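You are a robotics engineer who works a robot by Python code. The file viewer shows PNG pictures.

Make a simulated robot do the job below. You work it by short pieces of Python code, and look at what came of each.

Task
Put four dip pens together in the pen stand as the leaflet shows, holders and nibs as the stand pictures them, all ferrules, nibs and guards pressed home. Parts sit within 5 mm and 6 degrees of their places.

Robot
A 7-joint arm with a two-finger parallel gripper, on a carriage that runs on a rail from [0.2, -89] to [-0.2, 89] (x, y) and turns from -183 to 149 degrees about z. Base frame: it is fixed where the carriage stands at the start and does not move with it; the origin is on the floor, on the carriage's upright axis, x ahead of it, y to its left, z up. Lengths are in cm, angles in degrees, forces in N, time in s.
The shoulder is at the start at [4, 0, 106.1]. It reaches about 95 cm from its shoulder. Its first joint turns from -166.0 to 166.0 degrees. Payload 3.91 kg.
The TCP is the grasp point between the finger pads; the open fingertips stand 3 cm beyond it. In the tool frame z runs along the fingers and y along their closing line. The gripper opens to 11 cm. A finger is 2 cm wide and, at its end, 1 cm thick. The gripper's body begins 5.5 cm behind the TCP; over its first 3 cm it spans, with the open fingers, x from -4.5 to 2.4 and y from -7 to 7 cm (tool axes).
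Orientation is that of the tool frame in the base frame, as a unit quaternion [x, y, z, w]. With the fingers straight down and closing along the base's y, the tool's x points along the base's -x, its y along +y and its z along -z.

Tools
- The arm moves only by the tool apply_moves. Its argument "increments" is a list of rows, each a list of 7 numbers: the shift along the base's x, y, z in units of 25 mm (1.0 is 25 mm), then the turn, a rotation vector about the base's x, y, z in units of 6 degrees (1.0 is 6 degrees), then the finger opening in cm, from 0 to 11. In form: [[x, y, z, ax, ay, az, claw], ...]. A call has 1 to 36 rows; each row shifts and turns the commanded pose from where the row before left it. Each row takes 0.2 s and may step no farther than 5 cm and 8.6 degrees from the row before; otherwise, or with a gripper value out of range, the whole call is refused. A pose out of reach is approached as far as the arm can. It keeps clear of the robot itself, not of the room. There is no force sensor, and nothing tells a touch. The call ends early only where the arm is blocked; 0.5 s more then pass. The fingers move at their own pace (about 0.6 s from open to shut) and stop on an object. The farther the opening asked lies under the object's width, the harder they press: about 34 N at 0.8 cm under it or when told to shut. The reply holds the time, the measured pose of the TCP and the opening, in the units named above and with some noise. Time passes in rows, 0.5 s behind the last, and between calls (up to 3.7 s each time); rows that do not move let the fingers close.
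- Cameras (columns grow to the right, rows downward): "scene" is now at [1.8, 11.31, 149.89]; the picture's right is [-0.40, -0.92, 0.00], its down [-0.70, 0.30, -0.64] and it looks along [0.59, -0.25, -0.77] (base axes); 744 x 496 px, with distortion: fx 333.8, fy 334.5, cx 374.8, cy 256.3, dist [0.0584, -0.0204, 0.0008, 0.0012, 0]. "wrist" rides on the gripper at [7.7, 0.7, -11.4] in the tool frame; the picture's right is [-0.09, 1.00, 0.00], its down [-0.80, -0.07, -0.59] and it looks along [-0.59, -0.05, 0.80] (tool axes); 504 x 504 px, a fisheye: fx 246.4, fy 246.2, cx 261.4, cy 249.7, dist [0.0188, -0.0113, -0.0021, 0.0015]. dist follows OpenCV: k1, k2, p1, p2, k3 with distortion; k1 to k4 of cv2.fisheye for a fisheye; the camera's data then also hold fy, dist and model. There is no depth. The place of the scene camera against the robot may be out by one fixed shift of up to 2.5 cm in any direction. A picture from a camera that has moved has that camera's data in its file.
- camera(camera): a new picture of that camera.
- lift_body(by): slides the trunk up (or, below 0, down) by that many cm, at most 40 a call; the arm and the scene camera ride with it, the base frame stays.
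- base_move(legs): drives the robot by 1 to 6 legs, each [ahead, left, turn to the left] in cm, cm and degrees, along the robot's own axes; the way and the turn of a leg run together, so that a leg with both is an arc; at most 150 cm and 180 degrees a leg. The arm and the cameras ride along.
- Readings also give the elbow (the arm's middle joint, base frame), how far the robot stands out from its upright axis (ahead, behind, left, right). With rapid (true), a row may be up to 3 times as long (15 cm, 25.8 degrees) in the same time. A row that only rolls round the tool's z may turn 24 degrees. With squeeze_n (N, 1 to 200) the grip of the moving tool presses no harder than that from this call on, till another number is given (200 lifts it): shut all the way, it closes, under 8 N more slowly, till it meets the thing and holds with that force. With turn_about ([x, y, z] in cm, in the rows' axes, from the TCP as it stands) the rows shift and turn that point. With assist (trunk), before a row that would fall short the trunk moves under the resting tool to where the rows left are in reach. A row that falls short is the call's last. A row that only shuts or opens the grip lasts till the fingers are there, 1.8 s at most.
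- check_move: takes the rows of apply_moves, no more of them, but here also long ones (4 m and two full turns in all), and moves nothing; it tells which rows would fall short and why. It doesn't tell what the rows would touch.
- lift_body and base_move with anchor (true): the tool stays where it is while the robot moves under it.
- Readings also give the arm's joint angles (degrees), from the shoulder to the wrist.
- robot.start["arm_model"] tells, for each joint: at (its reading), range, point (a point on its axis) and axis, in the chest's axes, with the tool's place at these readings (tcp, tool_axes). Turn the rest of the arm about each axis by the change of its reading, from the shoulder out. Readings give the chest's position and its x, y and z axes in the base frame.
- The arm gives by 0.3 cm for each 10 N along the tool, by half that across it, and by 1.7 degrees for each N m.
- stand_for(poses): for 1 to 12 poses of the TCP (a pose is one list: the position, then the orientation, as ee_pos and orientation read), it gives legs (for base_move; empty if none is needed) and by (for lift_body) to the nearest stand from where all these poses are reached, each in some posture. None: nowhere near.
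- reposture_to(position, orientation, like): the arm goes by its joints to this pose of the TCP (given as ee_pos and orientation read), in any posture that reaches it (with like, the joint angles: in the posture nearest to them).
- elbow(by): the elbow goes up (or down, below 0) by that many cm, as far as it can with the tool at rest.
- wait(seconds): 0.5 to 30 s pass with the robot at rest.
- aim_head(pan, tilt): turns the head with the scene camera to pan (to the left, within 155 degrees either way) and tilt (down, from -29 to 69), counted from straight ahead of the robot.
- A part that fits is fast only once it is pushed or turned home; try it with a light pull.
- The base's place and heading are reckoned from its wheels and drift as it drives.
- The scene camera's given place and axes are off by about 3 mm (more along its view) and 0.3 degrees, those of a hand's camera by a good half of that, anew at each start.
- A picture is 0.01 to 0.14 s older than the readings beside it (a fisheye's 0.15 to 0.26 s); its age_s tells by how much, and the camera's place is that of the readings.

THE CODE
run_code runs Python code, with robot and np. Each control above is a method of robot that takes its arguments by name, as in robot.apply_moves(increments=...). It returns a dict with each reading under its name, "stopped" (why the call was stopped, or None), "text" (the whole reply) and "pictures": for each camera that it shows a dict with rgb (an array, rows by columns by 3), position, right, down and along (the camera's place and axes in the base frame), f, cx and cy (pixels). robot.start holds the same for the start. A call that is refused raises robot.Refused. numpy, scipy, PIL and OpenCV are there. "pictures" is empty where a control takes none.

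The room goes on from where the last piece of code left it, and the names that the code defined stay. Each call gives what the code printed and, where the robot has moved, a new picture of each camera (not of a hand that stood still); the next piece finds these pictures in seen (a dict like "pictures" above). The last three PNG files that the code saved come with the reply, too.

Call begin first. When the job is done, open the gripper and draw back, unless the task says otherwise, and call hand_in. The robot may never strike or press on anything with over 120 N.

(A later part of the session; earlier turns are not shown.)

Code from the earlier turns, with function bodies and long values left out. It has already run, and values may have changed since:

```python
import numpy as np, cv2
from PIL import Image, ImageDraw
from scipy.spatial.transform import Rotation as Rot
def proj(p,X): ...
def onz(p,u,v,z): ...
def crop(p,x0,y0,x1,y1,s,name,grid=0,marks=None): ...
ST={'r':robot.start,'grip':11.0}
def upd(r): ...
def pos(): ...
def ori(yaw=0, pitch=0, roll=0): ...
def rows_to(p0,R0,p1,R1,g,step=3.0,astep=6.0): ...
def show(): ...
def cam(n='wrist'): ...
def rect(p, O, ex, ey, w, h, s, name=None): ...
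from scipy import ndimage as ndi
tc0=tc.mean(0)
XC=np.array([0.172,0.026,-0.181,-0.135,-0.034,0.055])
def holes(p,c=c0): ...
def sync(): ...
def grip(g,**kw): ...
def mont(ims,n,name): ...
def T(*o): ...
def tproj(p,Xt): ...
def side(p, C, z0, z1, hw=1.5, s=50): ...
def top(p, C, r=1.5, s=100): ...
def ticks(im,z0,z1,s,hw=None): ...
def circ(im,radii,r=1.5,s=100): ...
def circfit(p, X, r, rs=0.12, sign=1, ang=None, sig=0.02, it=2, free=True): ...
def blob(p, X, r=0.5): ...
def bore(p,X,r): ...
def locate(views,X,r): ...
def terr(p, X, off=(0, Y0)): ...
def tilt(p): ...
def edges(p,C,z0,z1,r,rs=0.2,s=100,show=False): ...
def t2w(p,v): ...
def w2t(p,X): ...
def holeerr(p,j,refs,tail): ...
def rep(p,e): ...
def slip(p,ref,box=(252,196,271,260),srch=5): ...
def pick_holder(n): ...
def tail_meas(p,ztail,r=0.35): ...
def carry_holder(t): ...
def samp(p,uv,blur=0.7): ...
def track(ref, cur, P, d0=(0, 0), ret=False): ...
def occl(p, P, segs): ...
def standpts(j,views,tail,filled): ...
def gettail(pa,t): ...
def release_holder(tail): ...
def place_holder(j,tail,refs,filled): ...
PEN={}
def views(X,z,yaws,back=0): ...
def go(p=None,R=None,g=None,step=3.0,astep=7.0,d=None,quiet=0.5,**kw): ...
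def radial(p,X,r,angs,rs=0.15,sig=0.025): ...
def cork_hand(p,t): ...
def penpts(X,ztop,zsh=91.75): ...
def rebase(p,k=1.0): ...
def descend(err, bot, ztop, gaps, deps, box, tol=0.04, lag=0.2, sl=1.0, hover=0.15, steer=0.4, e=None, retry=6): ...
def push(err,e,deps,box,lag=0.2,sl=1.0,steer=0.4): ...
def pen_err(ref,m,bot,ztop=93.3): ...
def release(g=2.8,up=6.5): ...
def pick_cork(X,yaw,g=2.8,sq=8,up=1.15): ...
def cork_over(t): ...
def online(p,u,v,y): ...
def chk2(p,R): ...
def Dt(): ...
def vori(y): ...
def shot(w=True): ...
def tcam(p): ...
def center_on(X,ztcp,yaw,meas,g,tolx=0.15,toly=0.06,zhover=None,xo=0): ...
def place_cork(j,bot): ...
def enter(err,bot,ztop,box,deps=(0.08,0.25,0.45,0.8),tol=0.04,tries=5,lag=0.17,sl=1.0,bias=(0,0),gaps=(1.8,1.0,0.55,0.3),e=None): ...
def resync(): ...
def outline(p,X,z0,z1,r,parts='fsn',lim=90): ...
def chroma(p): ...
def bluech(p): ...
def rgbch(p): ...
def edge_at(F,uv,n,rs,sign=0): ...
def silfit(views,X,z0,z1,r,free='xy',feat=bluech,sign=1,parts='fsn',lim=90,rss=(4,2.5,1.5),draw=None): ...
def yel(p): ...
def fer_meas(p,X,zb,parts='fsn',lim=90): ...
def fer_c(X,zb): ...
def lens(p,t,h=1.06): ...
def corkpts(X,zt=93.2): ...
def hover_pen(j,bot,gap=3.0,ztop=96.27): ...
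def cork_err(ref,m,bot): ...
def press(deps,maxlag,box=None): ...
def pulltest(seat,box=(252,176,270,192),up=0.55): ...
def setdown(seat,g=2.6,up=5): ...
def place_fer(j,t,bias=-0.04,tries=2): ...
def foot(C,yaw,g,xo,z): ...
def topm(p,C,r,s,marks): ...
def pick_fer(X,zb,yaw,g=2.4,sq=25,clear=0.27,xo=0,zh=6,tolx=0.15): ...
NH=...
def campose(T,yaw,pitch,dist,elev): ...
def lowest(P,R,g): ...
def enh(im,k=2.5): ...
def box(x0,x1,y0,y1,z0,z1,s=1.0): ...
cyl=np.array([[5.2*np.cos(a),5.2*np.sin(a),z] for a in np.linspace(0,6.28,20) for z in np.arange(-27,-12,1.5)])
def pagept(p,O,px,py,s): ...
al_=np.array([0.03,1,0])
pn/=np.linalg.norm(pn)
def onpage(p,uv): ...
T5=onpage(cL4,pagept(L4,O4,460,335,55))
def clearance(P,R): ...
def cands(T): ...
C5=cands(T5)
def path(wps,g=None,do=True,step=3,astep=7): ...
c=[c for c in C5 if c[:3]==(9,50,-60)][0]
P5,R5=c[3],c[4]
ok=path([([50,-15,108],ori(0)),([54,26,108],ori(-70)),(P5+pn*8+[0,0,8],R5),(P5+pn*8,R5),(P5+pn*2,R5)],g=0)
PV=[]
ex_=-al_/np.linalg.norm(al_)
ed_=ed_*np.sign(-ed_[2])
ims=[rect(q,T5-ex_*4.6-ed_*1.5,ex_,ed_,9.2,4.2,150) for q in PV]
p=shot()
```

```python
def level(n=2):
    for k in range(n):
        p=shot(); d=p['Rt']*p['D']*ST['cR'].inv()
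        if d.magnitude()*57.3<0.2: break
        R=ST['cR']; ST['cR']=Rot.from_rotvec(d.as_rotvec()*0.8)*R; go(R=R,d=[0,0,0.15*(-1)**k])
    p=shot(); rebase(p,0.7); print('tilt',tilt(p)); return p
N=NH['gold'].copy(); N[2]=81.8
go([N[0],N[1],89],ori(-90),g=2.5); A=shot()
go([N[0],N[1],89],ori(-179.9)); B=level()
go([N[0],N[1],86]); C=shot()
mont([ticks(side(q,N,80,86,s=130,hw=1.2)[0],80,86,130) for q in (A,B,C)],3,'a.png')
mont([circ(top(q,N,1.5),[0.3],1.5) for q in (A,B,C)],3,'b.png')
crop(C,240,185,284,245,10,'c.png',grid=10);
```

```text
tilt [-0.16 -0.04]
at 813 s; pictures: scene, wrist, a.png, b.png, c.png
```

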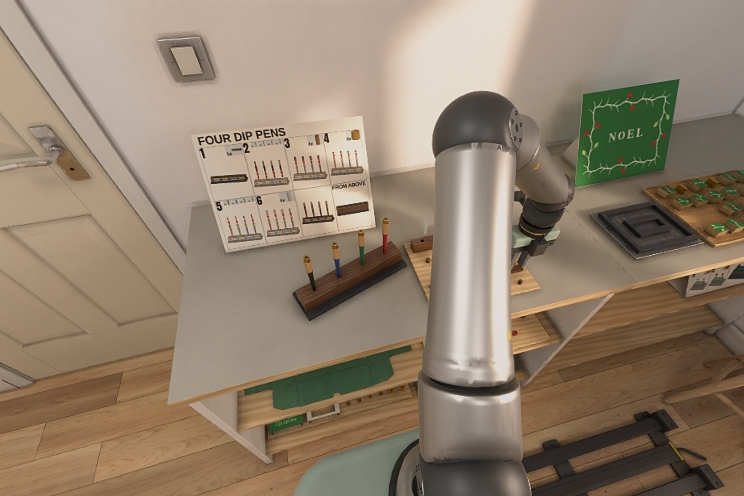

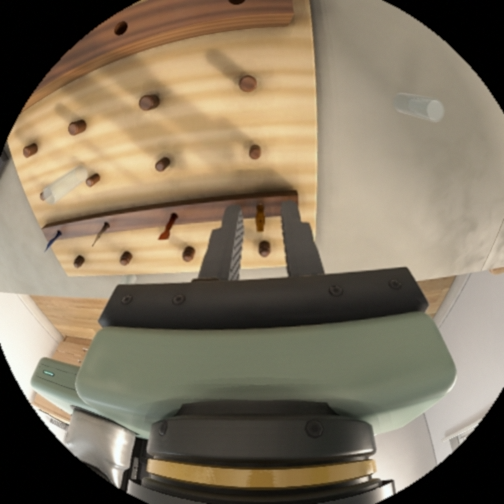

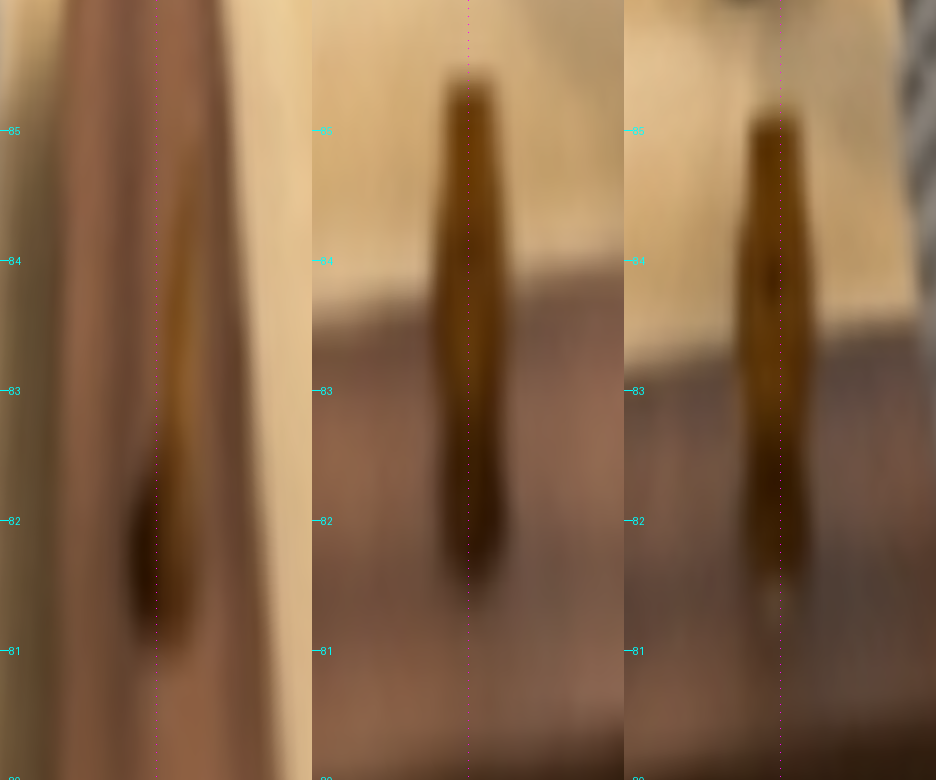

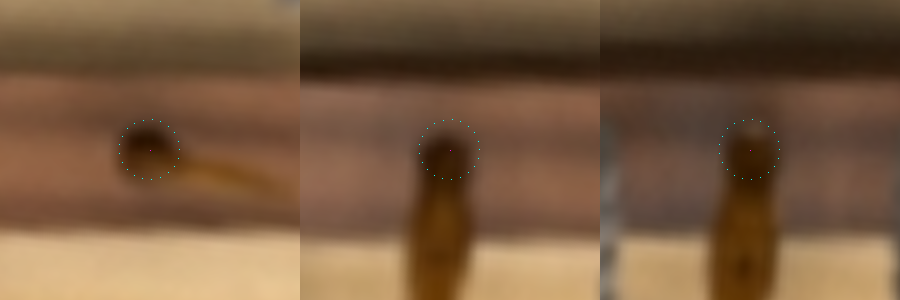

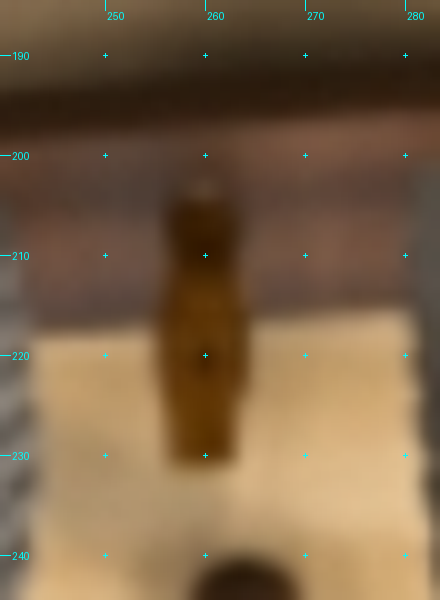

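```python
def railx(p,N):
    # x of the rail's middle from its two top edges beside the nib, y from the blade's outline
    out=[]
    t=np.linspace(-1.15,1.15,231); ys=np.r_[np.linspace(-0.85,-0.5,6),np.linspace(0.5,0.85,6)]
    P=np.array([N[0],N[1],81.8])+t[:,None,None]*np.array([1,0,0])+ys[None,:,None]*np.array([0,1,0]); uv=proj(p,P)
    v=ndi.map_coordinates(np.log(p['rgb'].astype(float).mean(2)+10),[uv[...,1],uv[...,0]],order=3).mean(1); g=ndi.gaussian_filter1d(v,3,order=1)
    for c in (-0.78,0.78):
        gg=np.clip(-g,0,None)*(np.abs(t-c)<0.25); w=np.clip(gg-0.6*gg.max(),0,None); out.append((w*t).sum()/w.sum())
    return N[0]+np.mean(out),out[1]-out[0]
def nib_meas(N,r):
    def f(p):
        x,w=railx(p,N); o,hw,e,st=edges(p,[x,N[1],0],83.6,84.2,r,rs=0.22); 
        print('   rail',round(x,3),round(w,2),'blade',round(o,3),round(hw,3)); return np.array([x,N[1]+e[1]*o,81.8])
    return f
N=np.array([44.14,-36.65,81.8])
for q in (B,C): print(nib_meas(N,0.28)(q))
def pick_nib(N,r,sq=15,zt=85.3,xo=0):
    pb,t=center_on(N,zt,-179.9,nib_meas(N,r),2.5,zhover=88.2,toly=0.045,xo=xo)
    w=grip(0,squeeze_n=sq); pg=shot(); w2=ST['r']['gripper_width']
    go(d=[0,0,0.6],step=0.2); p1=shot(); go(d=[0,0,1.2],step=0.3); p2=shot(); go(d=[0,0,3.5],step=1); pl=shot()
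    print('w',w,w2,ST['r']['gripper_width'],'hole in tool',t.round(3),'z',pb['pt'][2].round(2),pg['pt'][2].round(2))
    mont([crop(q,247,188,275,250,10,None,grid=10,marks=proj(tcam(q),[t,t+[0,0,-1]])) for q in (pb,pg,p1,p2,pl)],5,'a.png')
    return t,pb,pg,pl
t,pb,pg,pl=pick_nib(N,0.28)
```

```text
rail 44.073 1.62 blade 0.005 0.285
[ 44.07348459 -36.6454899   81.8       ]
   rail 44.1 1.59 blade -0.058 0.285
[ 44.10017688 -36.70753193  81.8       ]
   rail 44.156 1.61 blade -0.041 0.282
   rail 44.048 1.59 blade -0.014 0.285
feature in tool [ 0.095 -0.072 -3.905] z 85.71 [ 0.   -0.12]
   rail 44.118 1.58 blade 0.012 0.28
feature in tool [ 0.047  0.073 -3.659] z 85.46 [-0.04 -0.07]
   rail 44.112 1.58 blade 0.012 0.28
feature in tool [ 0.054  0.067 -3.659] z 85.46 [-0.04 -0.07]
w 0.49 0.49 0.49 hole in tool [ 0.054  0.067 -3.659] z 85.46 85.46
at 824 s; pictures: scene, wrist, a.png
```

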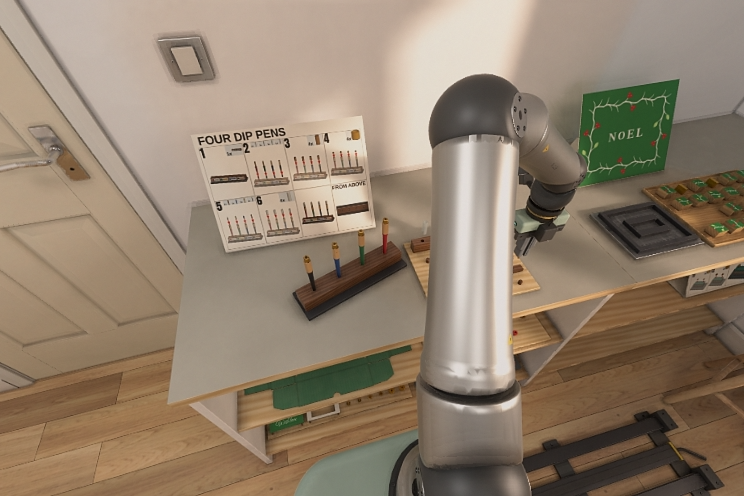

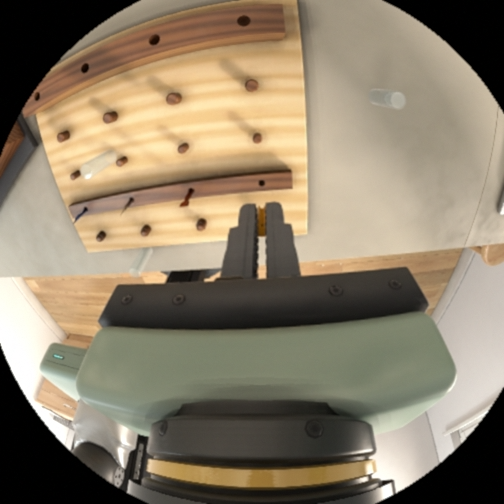

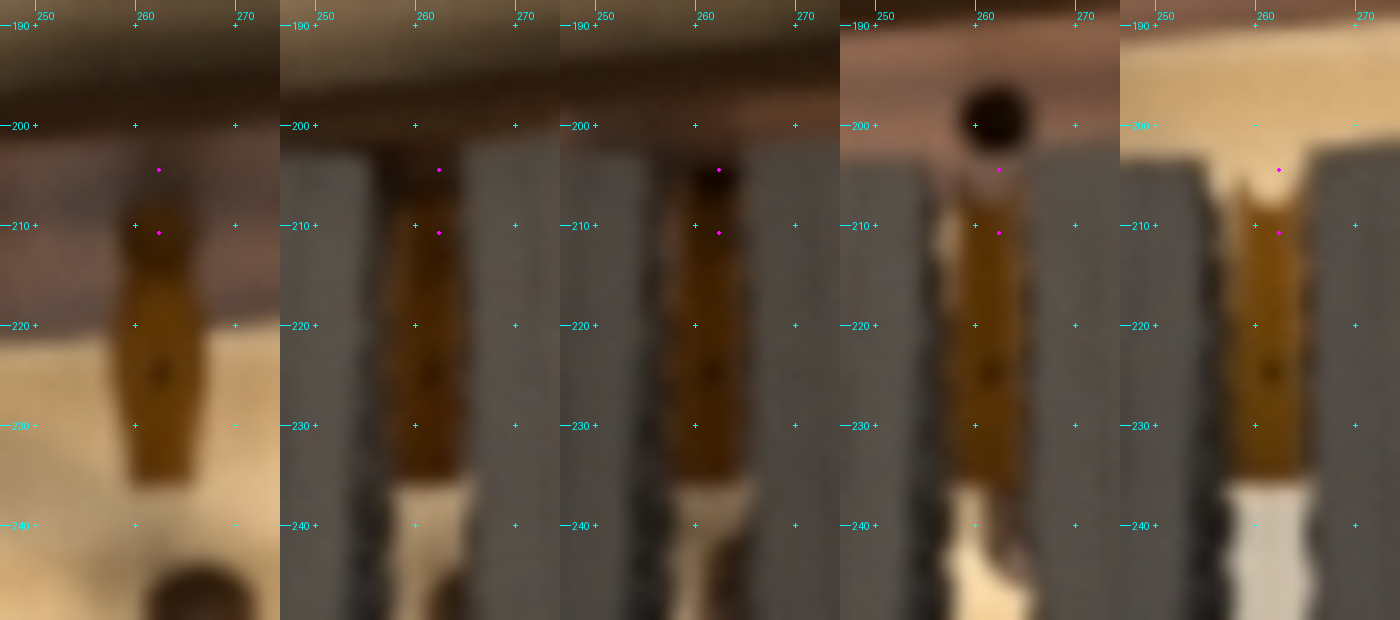

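```python
def nib_end(p,t,zb):
    q=tcam(p); C=np.array([t[0],0.01,zb]); far=radial(q,C,0.24,np.arange(-15,16,5),rs=0.2)
    return far
print('end',nib_end(pl,t,t[2]-1.0))
go([44,-36,100]); go([48,-25,106],ori(-80)); go([56,-14,106],ori(19)); pa=level(); print('end',nib_end(pa,t,t[2]-1.0))
bot=np.array([0.07,0.01,-4.63])
r1=hover_pen(2,bot,gap=3.0); m1=bore(r1,PEN[2],0.28); print(m1[0]-PEN[2],m1[1:])
e=m1[0]-t2w(r1,bot); go(d=[e[0]*.8,e[1]*.8,-1.2]); ref=shot(); m2=bore(ref,PEN[2],0.28); print(m2[0]-PEN[2],m2[1:], m2[0]-(m1[0]+track(r1,ref,corkpts(m1[0]))))
mont([crop(q,243,165,279,245,10,None,grid=10,marks=proj(q,[mm,t2w(q,bot)])) for q,mm in ((pa,m1[0]),(r1,m1[0]),(ref,m2[0]))],3,'a.png')
mont([circ(top(q,mm,1.0,200),[0.28,0.45,0.58],1.0,200) for q,mm in ((r1,m1[0]),(ref,m2[0]))],2,'b.png')
```

```text
end 0.03613762684233882
tilt [ 0.34 -0.07]
end -0.11580201684629873
[-0.03861153 -0.02457899  0.        ] (np.float64(0.25265656534356107), 0.00660505106407501)
[-0.00674632  0.03236237  0.        ] (np.float64(0.34457871594621087), 0.015990521659952055) [ 0.07057613 -0.02277708  0.        ]
at 839 s; pictures: scene, wrist, a.png, b.png
```

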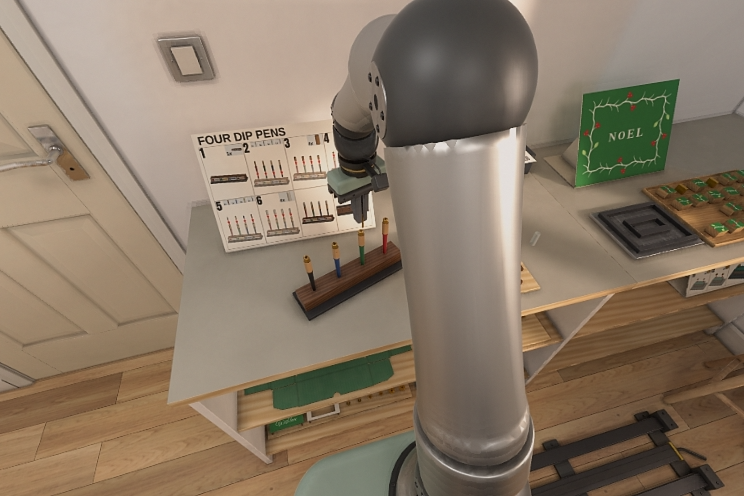

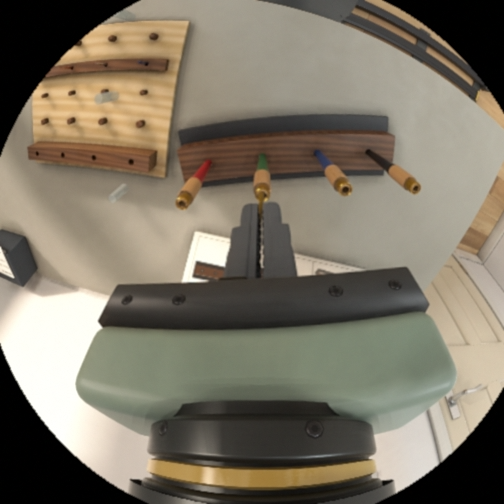

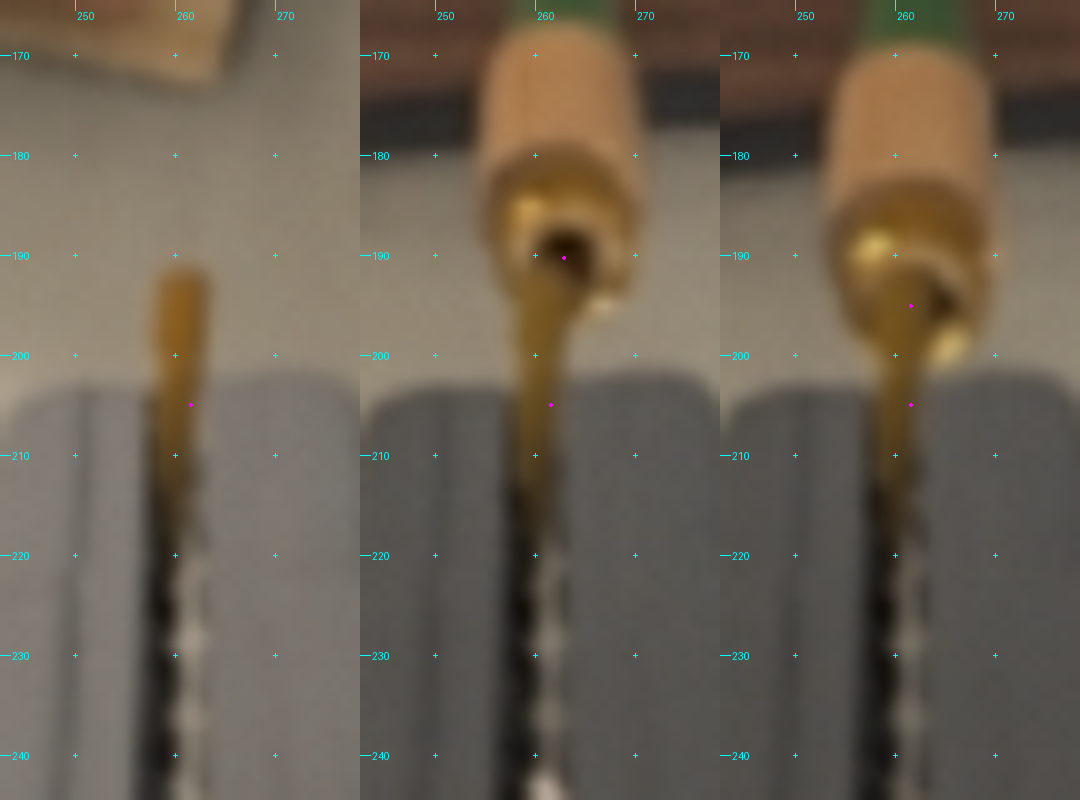

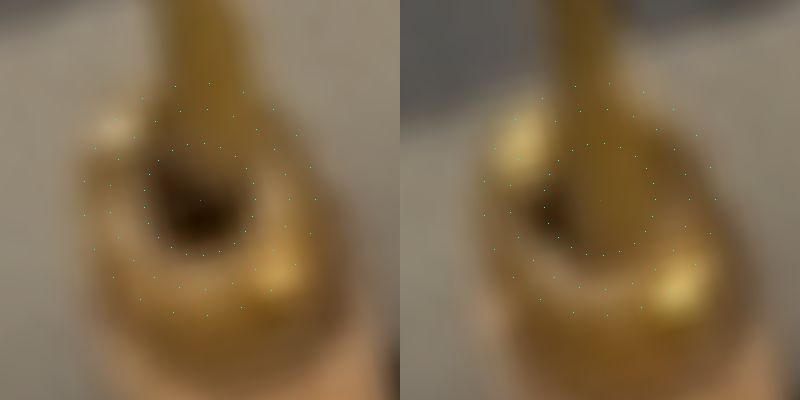

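```python
print(ST['r']['gripper_width'],pa['w'],r1['w'],ref['w'])
go(d=[0,0,4],step=1); p=shot(); print(ST['r']['gripper_width'])
s=cam('scene'); c=proj(s,pos()).astype(int); crop(s,c[0]-30,c[1]-25,c[0]+30,c[1]+35,12,'b.png');
crop(p,243,175,279,245,10,'a.png',grid=10);
```

```text
0.17 0.17 0.17 0.17
0.17
at 840 s; pictures: scene, wrist, b.png, a.png
```

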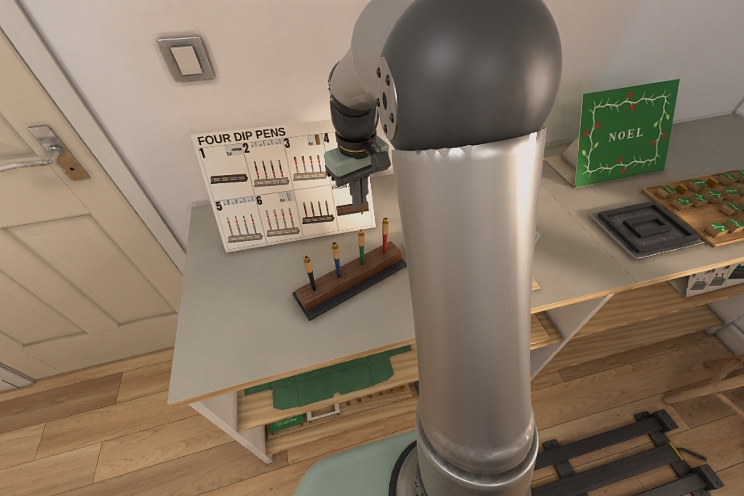

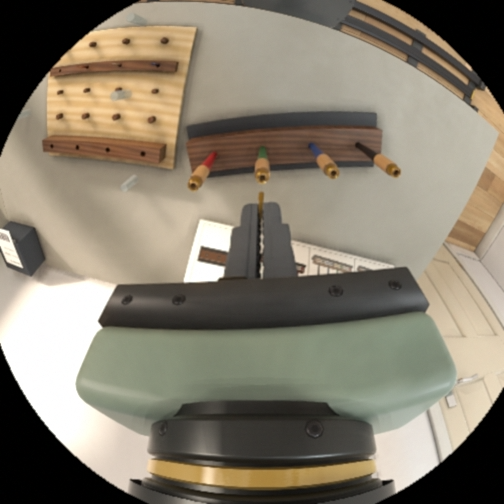

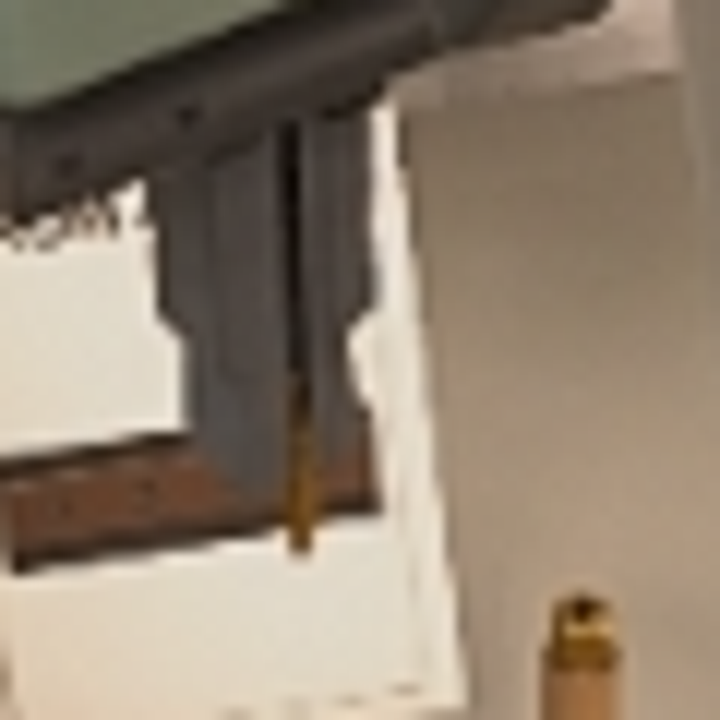

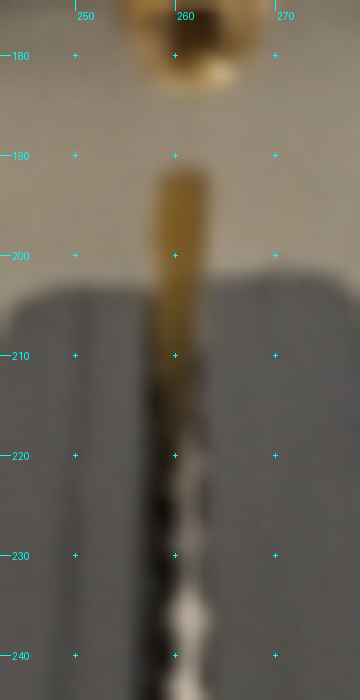

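```python
go([44,22,108],step=2); go([42,26,106],ori(-70),step=2,astep=5); p=shot(); print(ST['r']['gripper_width']); show()
upd(robot.aim_head(pan=20,tilt=48))
s=cam('scene'); c=proj(s,pos()).astype(int); crop(s,c[0]-30,c[1]-25,c[0]+30,c[1]+35,12,'b.png');
crop(p,243,175,279,245,10,'a.png',grid=10);
```

```text
0.01
t 847.6 pos [42.13, 26.19, 106.06] q [0.572, 0.82, -0.001, 0.0] w 0.01 J [-38.4, 15.1, -4.8, 106.2, 1.4, 58.9, 102.9] elb [14.62, 8.47, 141.8] chest [-0.02, 0.07, 106.28]
at 849 s; pictures: scene, wrist, b.png, a.png
```

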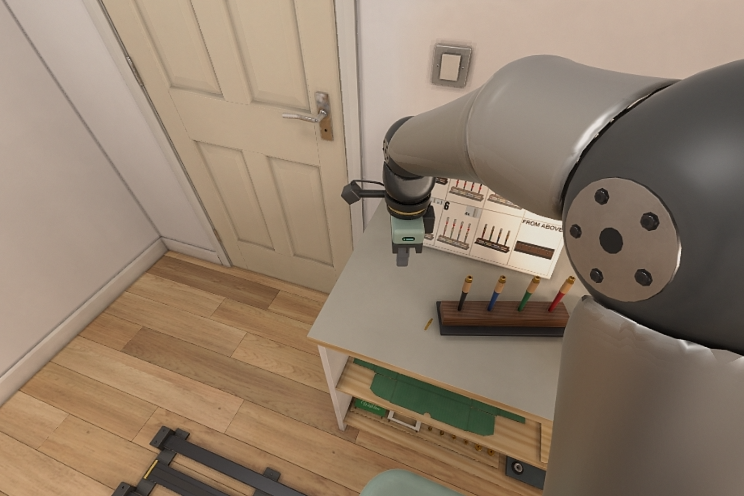

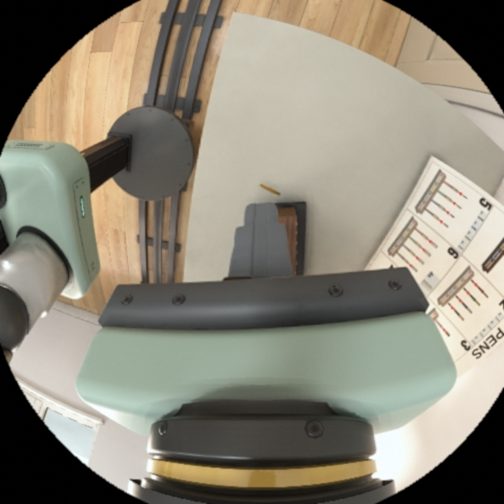

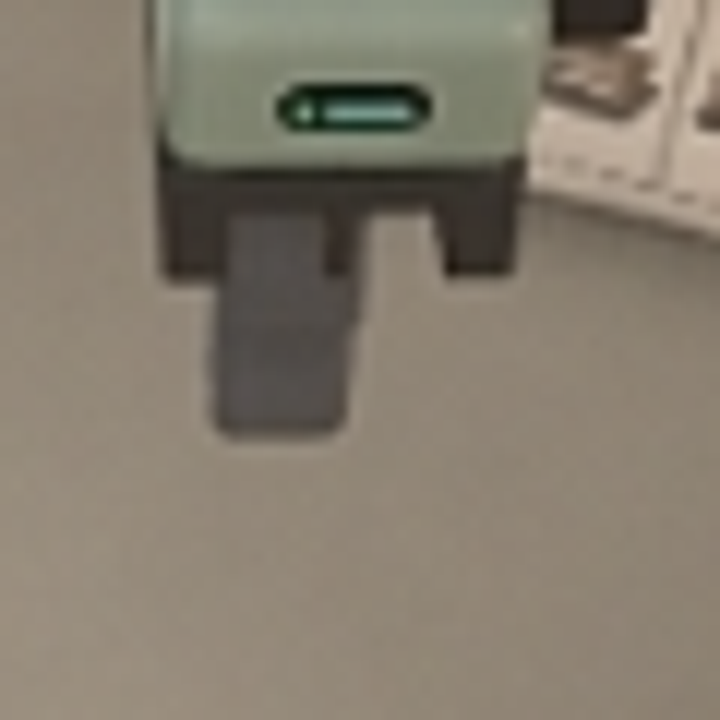

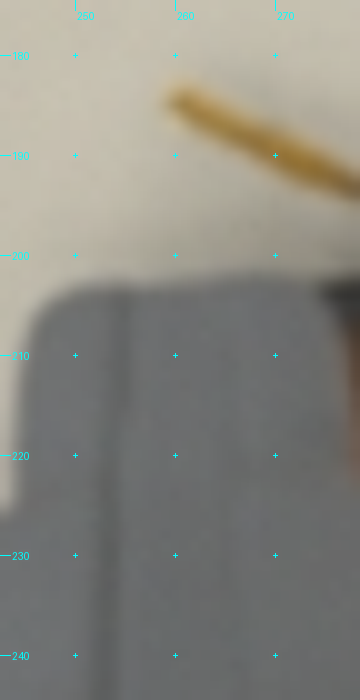

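```python
X=onz(p,269.5,189,80.1); print(X)
go([X[0]-1,X[1]+3,98],ori(-70),g=3); A=shot()
def clr(P,R,g=3):
    return clearance(np.array(P,float),R).round(1)
print(clr([X[0],X[1]+1,88],ori(-70)),clr([X[0],X[1]+1,88],ori(0)),clr([X[0],X[1]+1,88],ori(-30)))
mont([top(q,X,4,80) for q in (p,A)],2,'a.png')
```

```text
[45.33726288 19.03182673 80.1       ]
[21.5  5.   1.4  2.8] [22.8  5.   0.   2. ] [22.3  5.   0.5  2. ]
at 851 s; pictures: scene, wrist, a.png
```

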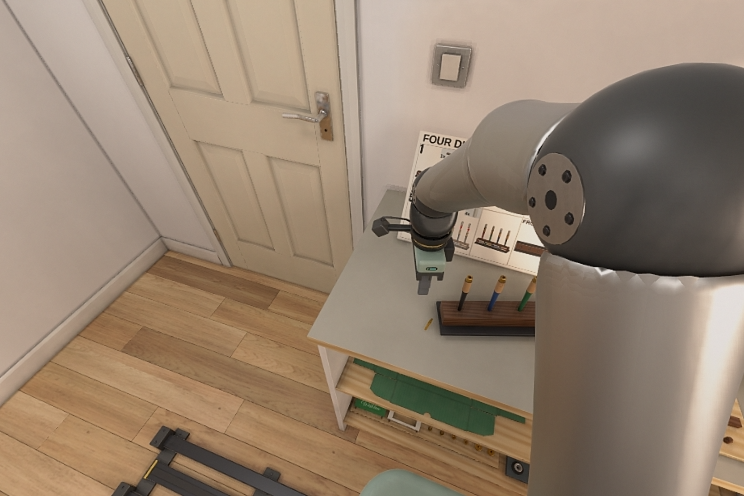

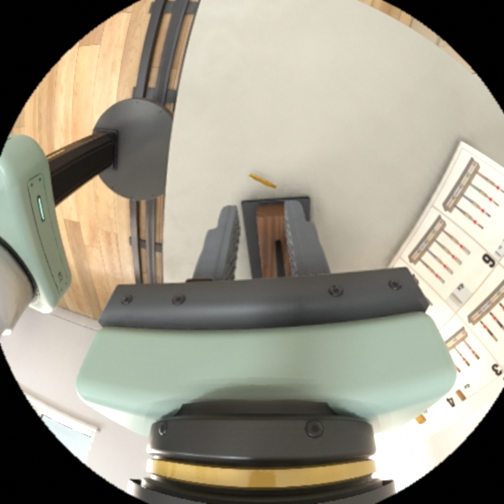

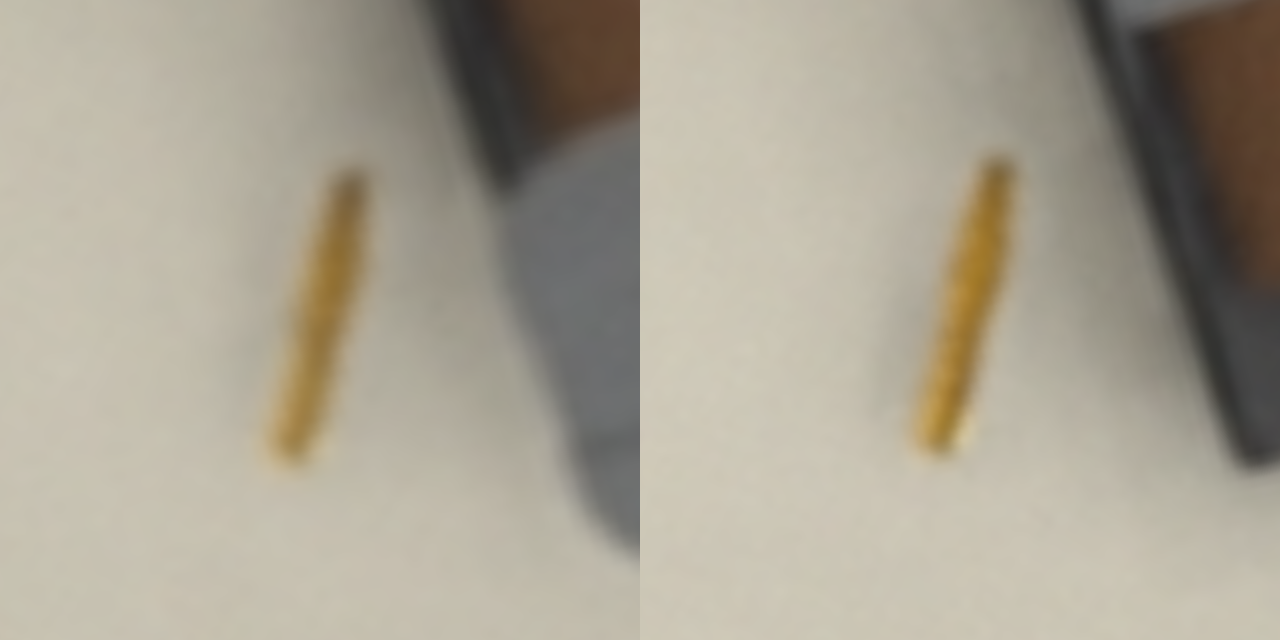

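```python
XN=np.array([45.45,19.0,80.15])
def campose(T,yaw,pitch,dist,elev):
    R=ori(yaw,pitch); f=np.array([np.cos(np.radians(yaw)),np.sin(np.radians(yaw)),0])
    C=np.array(T,float)-f*dist*np.cos(np.radians(elev))+[0,0,dist*np.sin(np.radians(elev))]
    return C-R.apply(tc0+XC[:3]),R
for y in (-100,-70,-40,-12,20):
  for pt,el,d in ((30,60,14),(40,55,13),(35,65,13)):
    P,R=campose(XN,y,pt,d,el); print(y,pt,el,P.round(1),clr(P,R),round(np.linalg.norm(P-20.5*R.apply([0,0,1])-[4,0,106])))
```

```text
-100 30 60 [43.8 13.6 86.2] [20.5  3.1 -0.6  0. ] 48
-100 40 55 [43.7 13.2 87. ] [20.4  4.  -0.5  0. ] 50
-100 35 65 [43.4 11.6 87. ] [20.8  3.9 -0.6  0.2] 48
-70 30 60 [46.7 13.5 86.2] [19.9  3.1 -0.4  0. ] 46
-70 40 55 [46.8 13.1 87. ] [20.1  4.  -0.3  0. ] 46
-70 35 65 [47.4 11.6 87. ] [19.6  3.9 -0.5  0. ] 45
-40 30 60 [49.3 14.8 86.2] [17.3  3.1 -0.6  0. ] 43
-40 40 55 [49.6 14.6 87. ] [17.4  4.  -0.6  0. ] 42
-40 35 65 [50.8 13.6 87. ] [16.3  3.9 -0.7  0. ] 43
-12 30 60 [50.8 17.1 86.2] [16.3  3.1 -0.6  0. ] 42
-12 40 55 [51.2 17.  87. ] [16.3  4.  -0.7  0. ] 40
-12 35 65 [52.8 16.7 87. ] [15.   3.9 -0.7  0.1] 42
20 30 60 [51.  20.3 86.2] [16.   3.1 -0.6  0.5] 41
20 40 55 [51.4 20.4 87. ] [16.1  4.  -0.5  0.8] 39
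20 35 65 [52.9 20.9 87. ] [14.8  3.9 -0.6  1.8] 41
at 851 s; pictures: none, as the robot has not moved
```

```python
VV=[]
for y,pt,back,z in ((-100,25,4,84.5),(-60,30,4.5,84.5),(-12,30,5.5,84.5)):
    f=np.array([np.cos(np.radians(y)),np.sin(np.radians(y)),0]); P=np.array([XN[0],XN[1],z])-f*back+([0,2,0] if y==-12 else 0); R=ori(y,pt)
    print(y,P.round(1),clr(P,R),round(np.linalg.norm(P-20.5*R.apply([0,0,1])-[4,0,106]))); VV.append((P,R))
wps=[(np.array([44,26,96]),VV[0][1]),(VV[0][0]+[0,2,3],VV[0][1])]+VV
print(path(wps,do=False))
```

```text
-100 [46.1 22.9 84.5] [18.1  1.4  5.9  3.6] 54
-60 [43.2 22.9 84.5] [22.   1.4  8.2  4.6] 47
-12 [40.1 22.1 84.5] [24.7  1.4  8.7  4.9] 36
every row is in reach
False
at 851 s; pictures: scene, wrist
```

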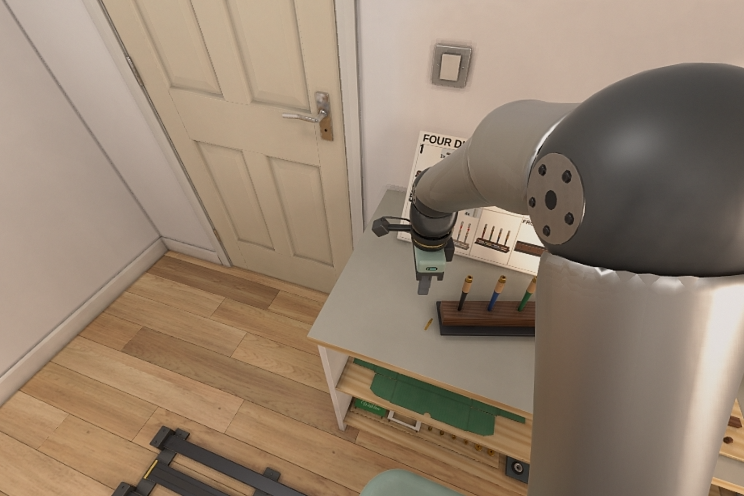

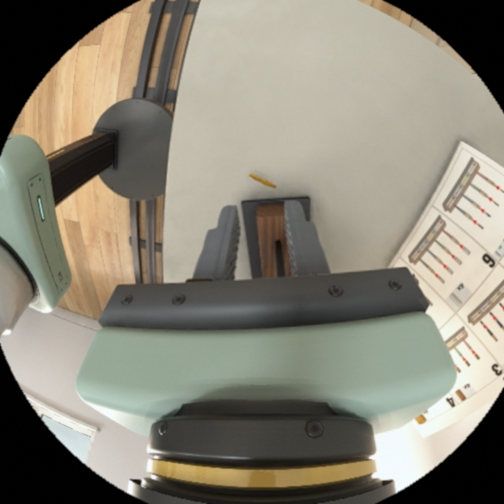

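```python
go(*wps[0],g=5); go(*wps[1]); DV=[]
for P,R in VV:
    go(P,R,step=2); DV.append(shot())
mont([crop(q,*(proj(q,XN).astype(int)-35),*(proj(q,XN).astype(int)+35),6.6,None,grid=10) for q in DV],3,'a.png')
mont([top(q,XN,2.6,88) for q in DV],3,'b.png')
```

```text
at 859 s; pictures: scene, wrist, a.png, b.png
```

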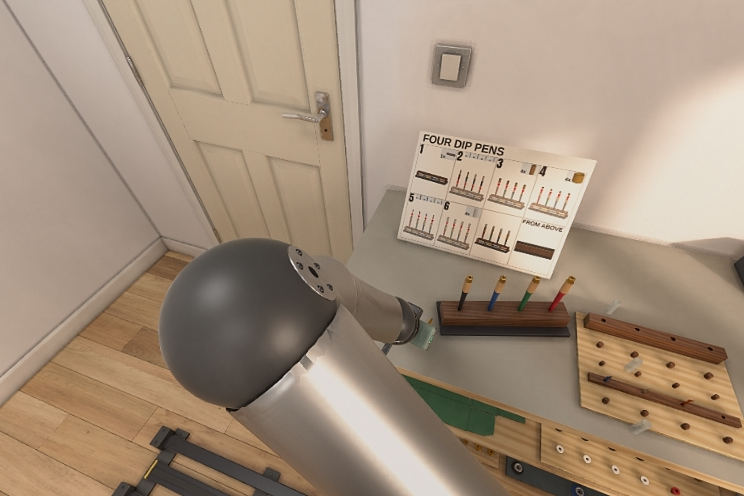

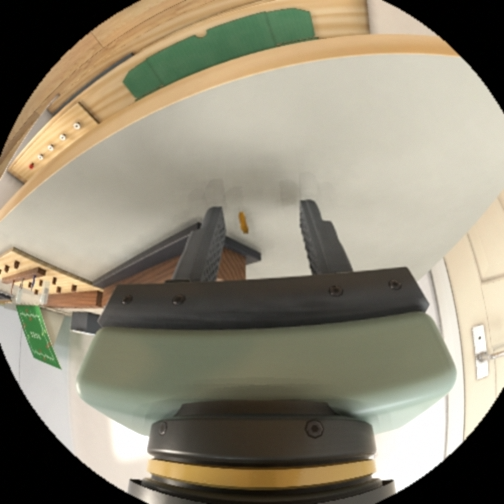

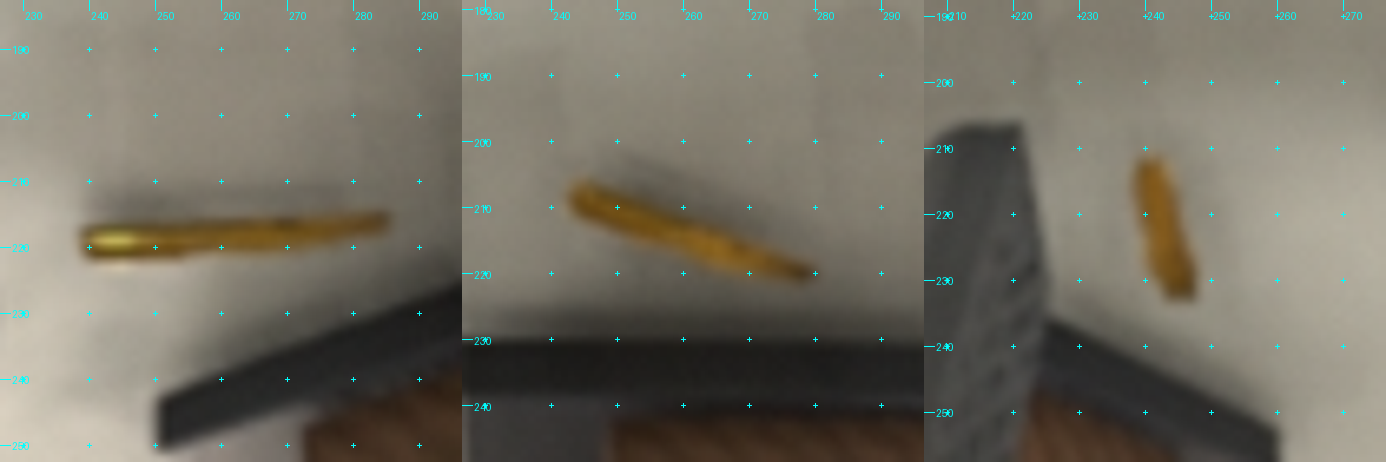

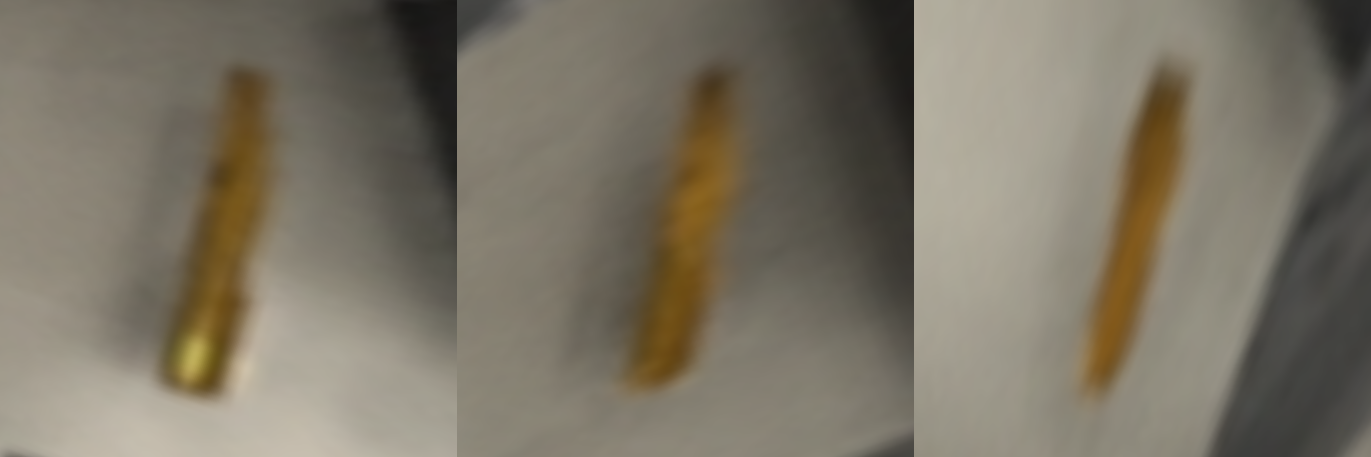

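```python
HM=np.r_[box(-1,1,-1.9,1.9,-5.5,3),box(-4.6,2.6,-7.2,7.2,-13,-5.5),box(-6.2,-4.6,-3.5,3.5,-14,-8),cyl*[0.92,0.92,1],box(6,10.8,-1.6,3.0,-15,-10),box(4,9,-1,2,-17,-13)]
def nibpose(p,X,z=80.15,r=2.6,s=60):
    im=top(p,[X[0],X[1],z],r,s).astype(float); y=(im[...,0]+im[...,1])/2-1.12*im[...,2]; y=ndi.gaussian_filter(y,2); y-=np.median(y)
    lab,n=ndi.label(y>0.4*y.max()); l=1+np.argmax(np.bincount(lab.ravel())[1:]); ii,jj=np.nonzero(lab==l)
    P=np.c_[X[0]+r-(ii+.5)/s,X[1]+r-(jj+.5)/s]; c=P.mean(0); u=np.linalg.svd(P-c)[2][0]; u=u*np.sign(u[0]); a=(P-c)@u
    return np.r_[c+u*(a.max()+a.min())/2,z],np.degrees(np.arctan2(u[1],u[0])),np.ptp(a)
for q in DV[:2]: print(nibpose(q,XN))
for pt in (0,-2,-4):
    print(pt,[clr([45.0,19.15,z],ori(167.5,pt)).tolist() for z in (83.1,88,92)])
print(path([(np.array([40,28,92]),ori(0)),(np.array([42,30,100]),ori(80)),(np.array([42,30,100]),ori(167.5,-2)),(np.array([44,22,90]),ori(167.5,-2)),(np.array([45,19.2,83.2]),ori(167.5,-2))],do=False))
```

```text
(array([45.34027522, 19.02797925, 80.15      ]), np.float64(-11.685097880879752), np.float64(3.5788073152644913))
(array([45.29134306, 18.96878363, 80.15      ]), np.float64(-12.821638905491174), np.float64(3.4713501470652073))
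0 [[18.9, 0.1, 1.3, 0.9], [21.4, 5.0, 1.8, 1.0], [23.5, 9.0, 2.1, 4.5]]
-2 [[19.4, 0.1, 1.1, 0.9], [21.9, 5.0, 1.9, 1.0], [24.0, 9.0, 2.3, 4.5]]
-4 [[19.9, 0.0, 1.1, 0.8], [22.4, 4.9, 2.0, 0.9], [24.5, 8.9, 2.5, 4.6]]
every row is in reach
False
at 859 s; pictures: scene, wrist
```

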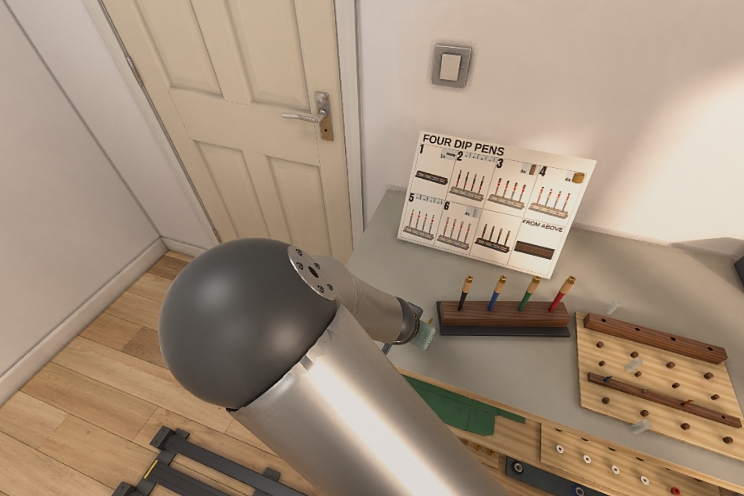

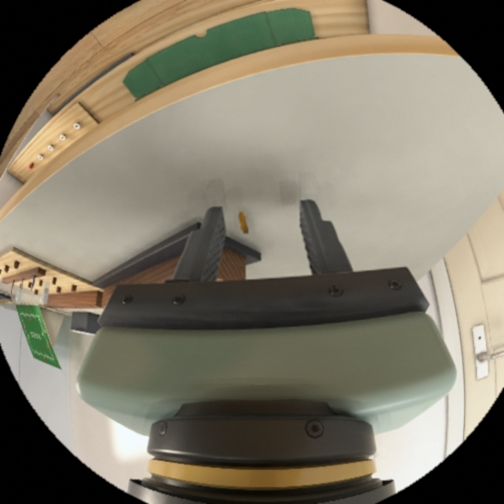

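```python
go([40,28,92],ori(0),g=1.6); go([42,30,100],ori(80)); go([42,30,100],ori(168)); go([44,24,90]); level()
go([44.3,21.5,85.5],step=1.5); go([45.1,19.05,84.7],step=1); p=shot(); rebase(p,0.7); show()
X,az,L=nibpose(p,XN); print(X,az,L,w2t(p,X),tilt(p))
s=cam('scene'); c=proj(s,pos()).astype(int); crop(s,c[0]-60,c[1]-80,c[0]+60,c[1]+30,7,'b.png'); crop(p,230,175,295,255,9,'a.png',grid=10);
```

```text
tilt [ 0.01 -0.19]
t 873.1 pos [45.19, 19.09, 84.83] q [0.994, -0.106, 0.0, 0.002] w 1.6 J [16.8, 49.9, 53.3, 116.5, -58.8, 46.1, -95.0] elb [33.96, -6.01, 129.01] chest [-0.03, 0.07, 106.29]
[45.42911582 19.12507185 80.15      ] -13.814361379813002 3.7590548445750502 [-0.26262462 -0.16495292 -4.64334238] [-0.02 -0.22]
at 873 s; pictures: scene, wrist, b.png, a.png
```

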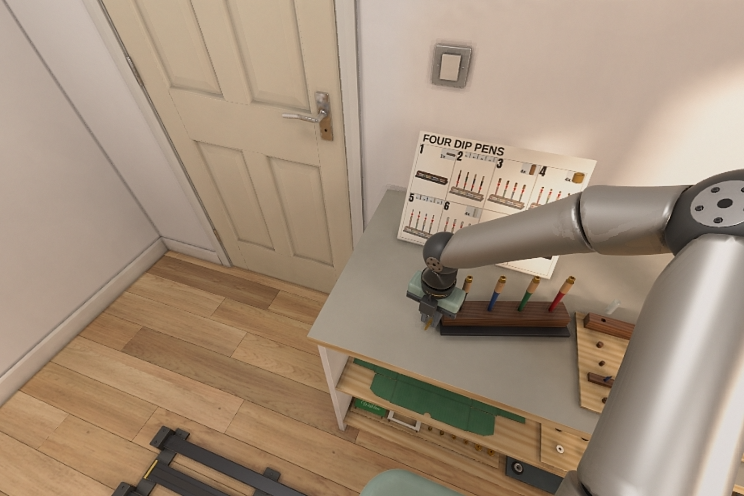

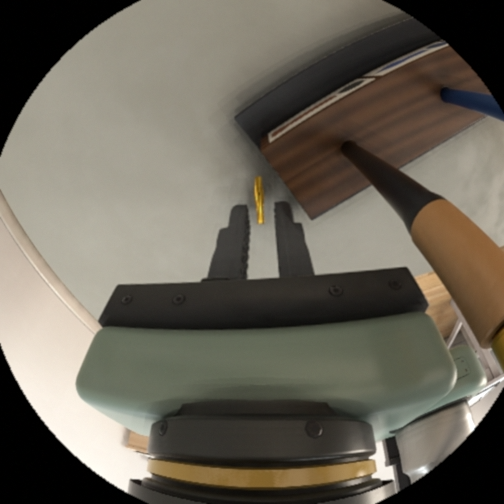

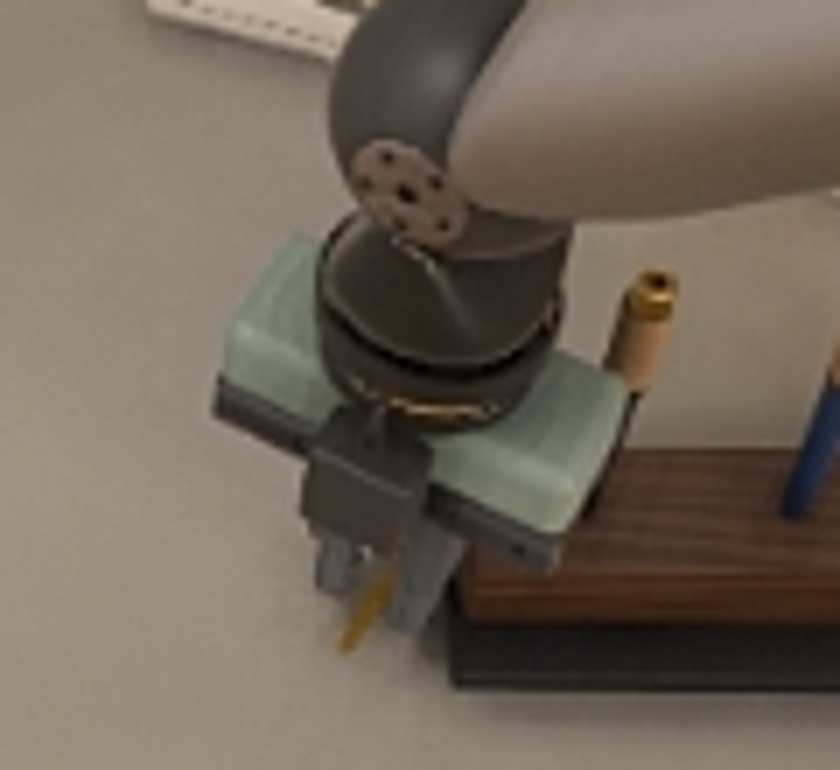

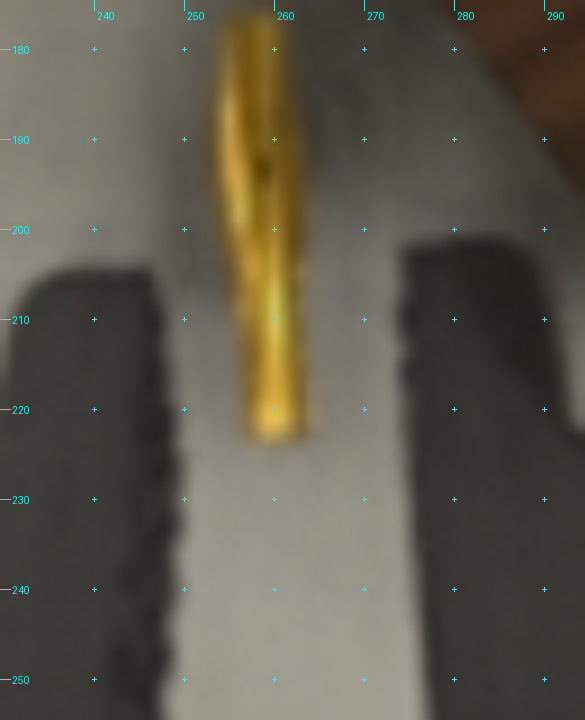

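```python
go([X[0]-0.05,X[1]+0.0,83.6],ori(166.5),step=0.5); p=shot(); X,az,L=nibpose(p,XN); tt=w2t(p,X); print(X,az,tt,p['pt']-ST['cp'])
d=t2w(p,[tt[0]+0.05,tt[1]-0.01,0])-p['pt']; o=p['pt'][2]-ST['cp'][2]
zs=[]
for z in (83.35,83.2,83.08,82.96,82.85):
    go([ST['cp'][0]+d[0],ST['cp'][1]+d[1],z-o]); d=d*0; p=shot(); zs.append(p['pt'][2]); print(z,p['pt'][2].round(2))
    if p['pt'][2]-z>0.12: break
X,az,L=nibpose(p,XN); print(w2t(p,X),az)
crop(p,230,175,295,255,9,'a.png',grid=10);
```

```text
[45.49223934 19.13610415 80.15      ] -14.247836394077911 [-4.90003530e-02  9.58043790e-04 -3.51079524e+00] [0.06690005 0.04405777 0.06067769]
83.35 83.28
83.2 83.12
83.08 83.1
82.96 83.09
[-7.67937258e-03 -1.53033458e-04 -2.94342847e+00] -14.060962877164071
at 879 s; pictures: scene, wrist, a.png
```

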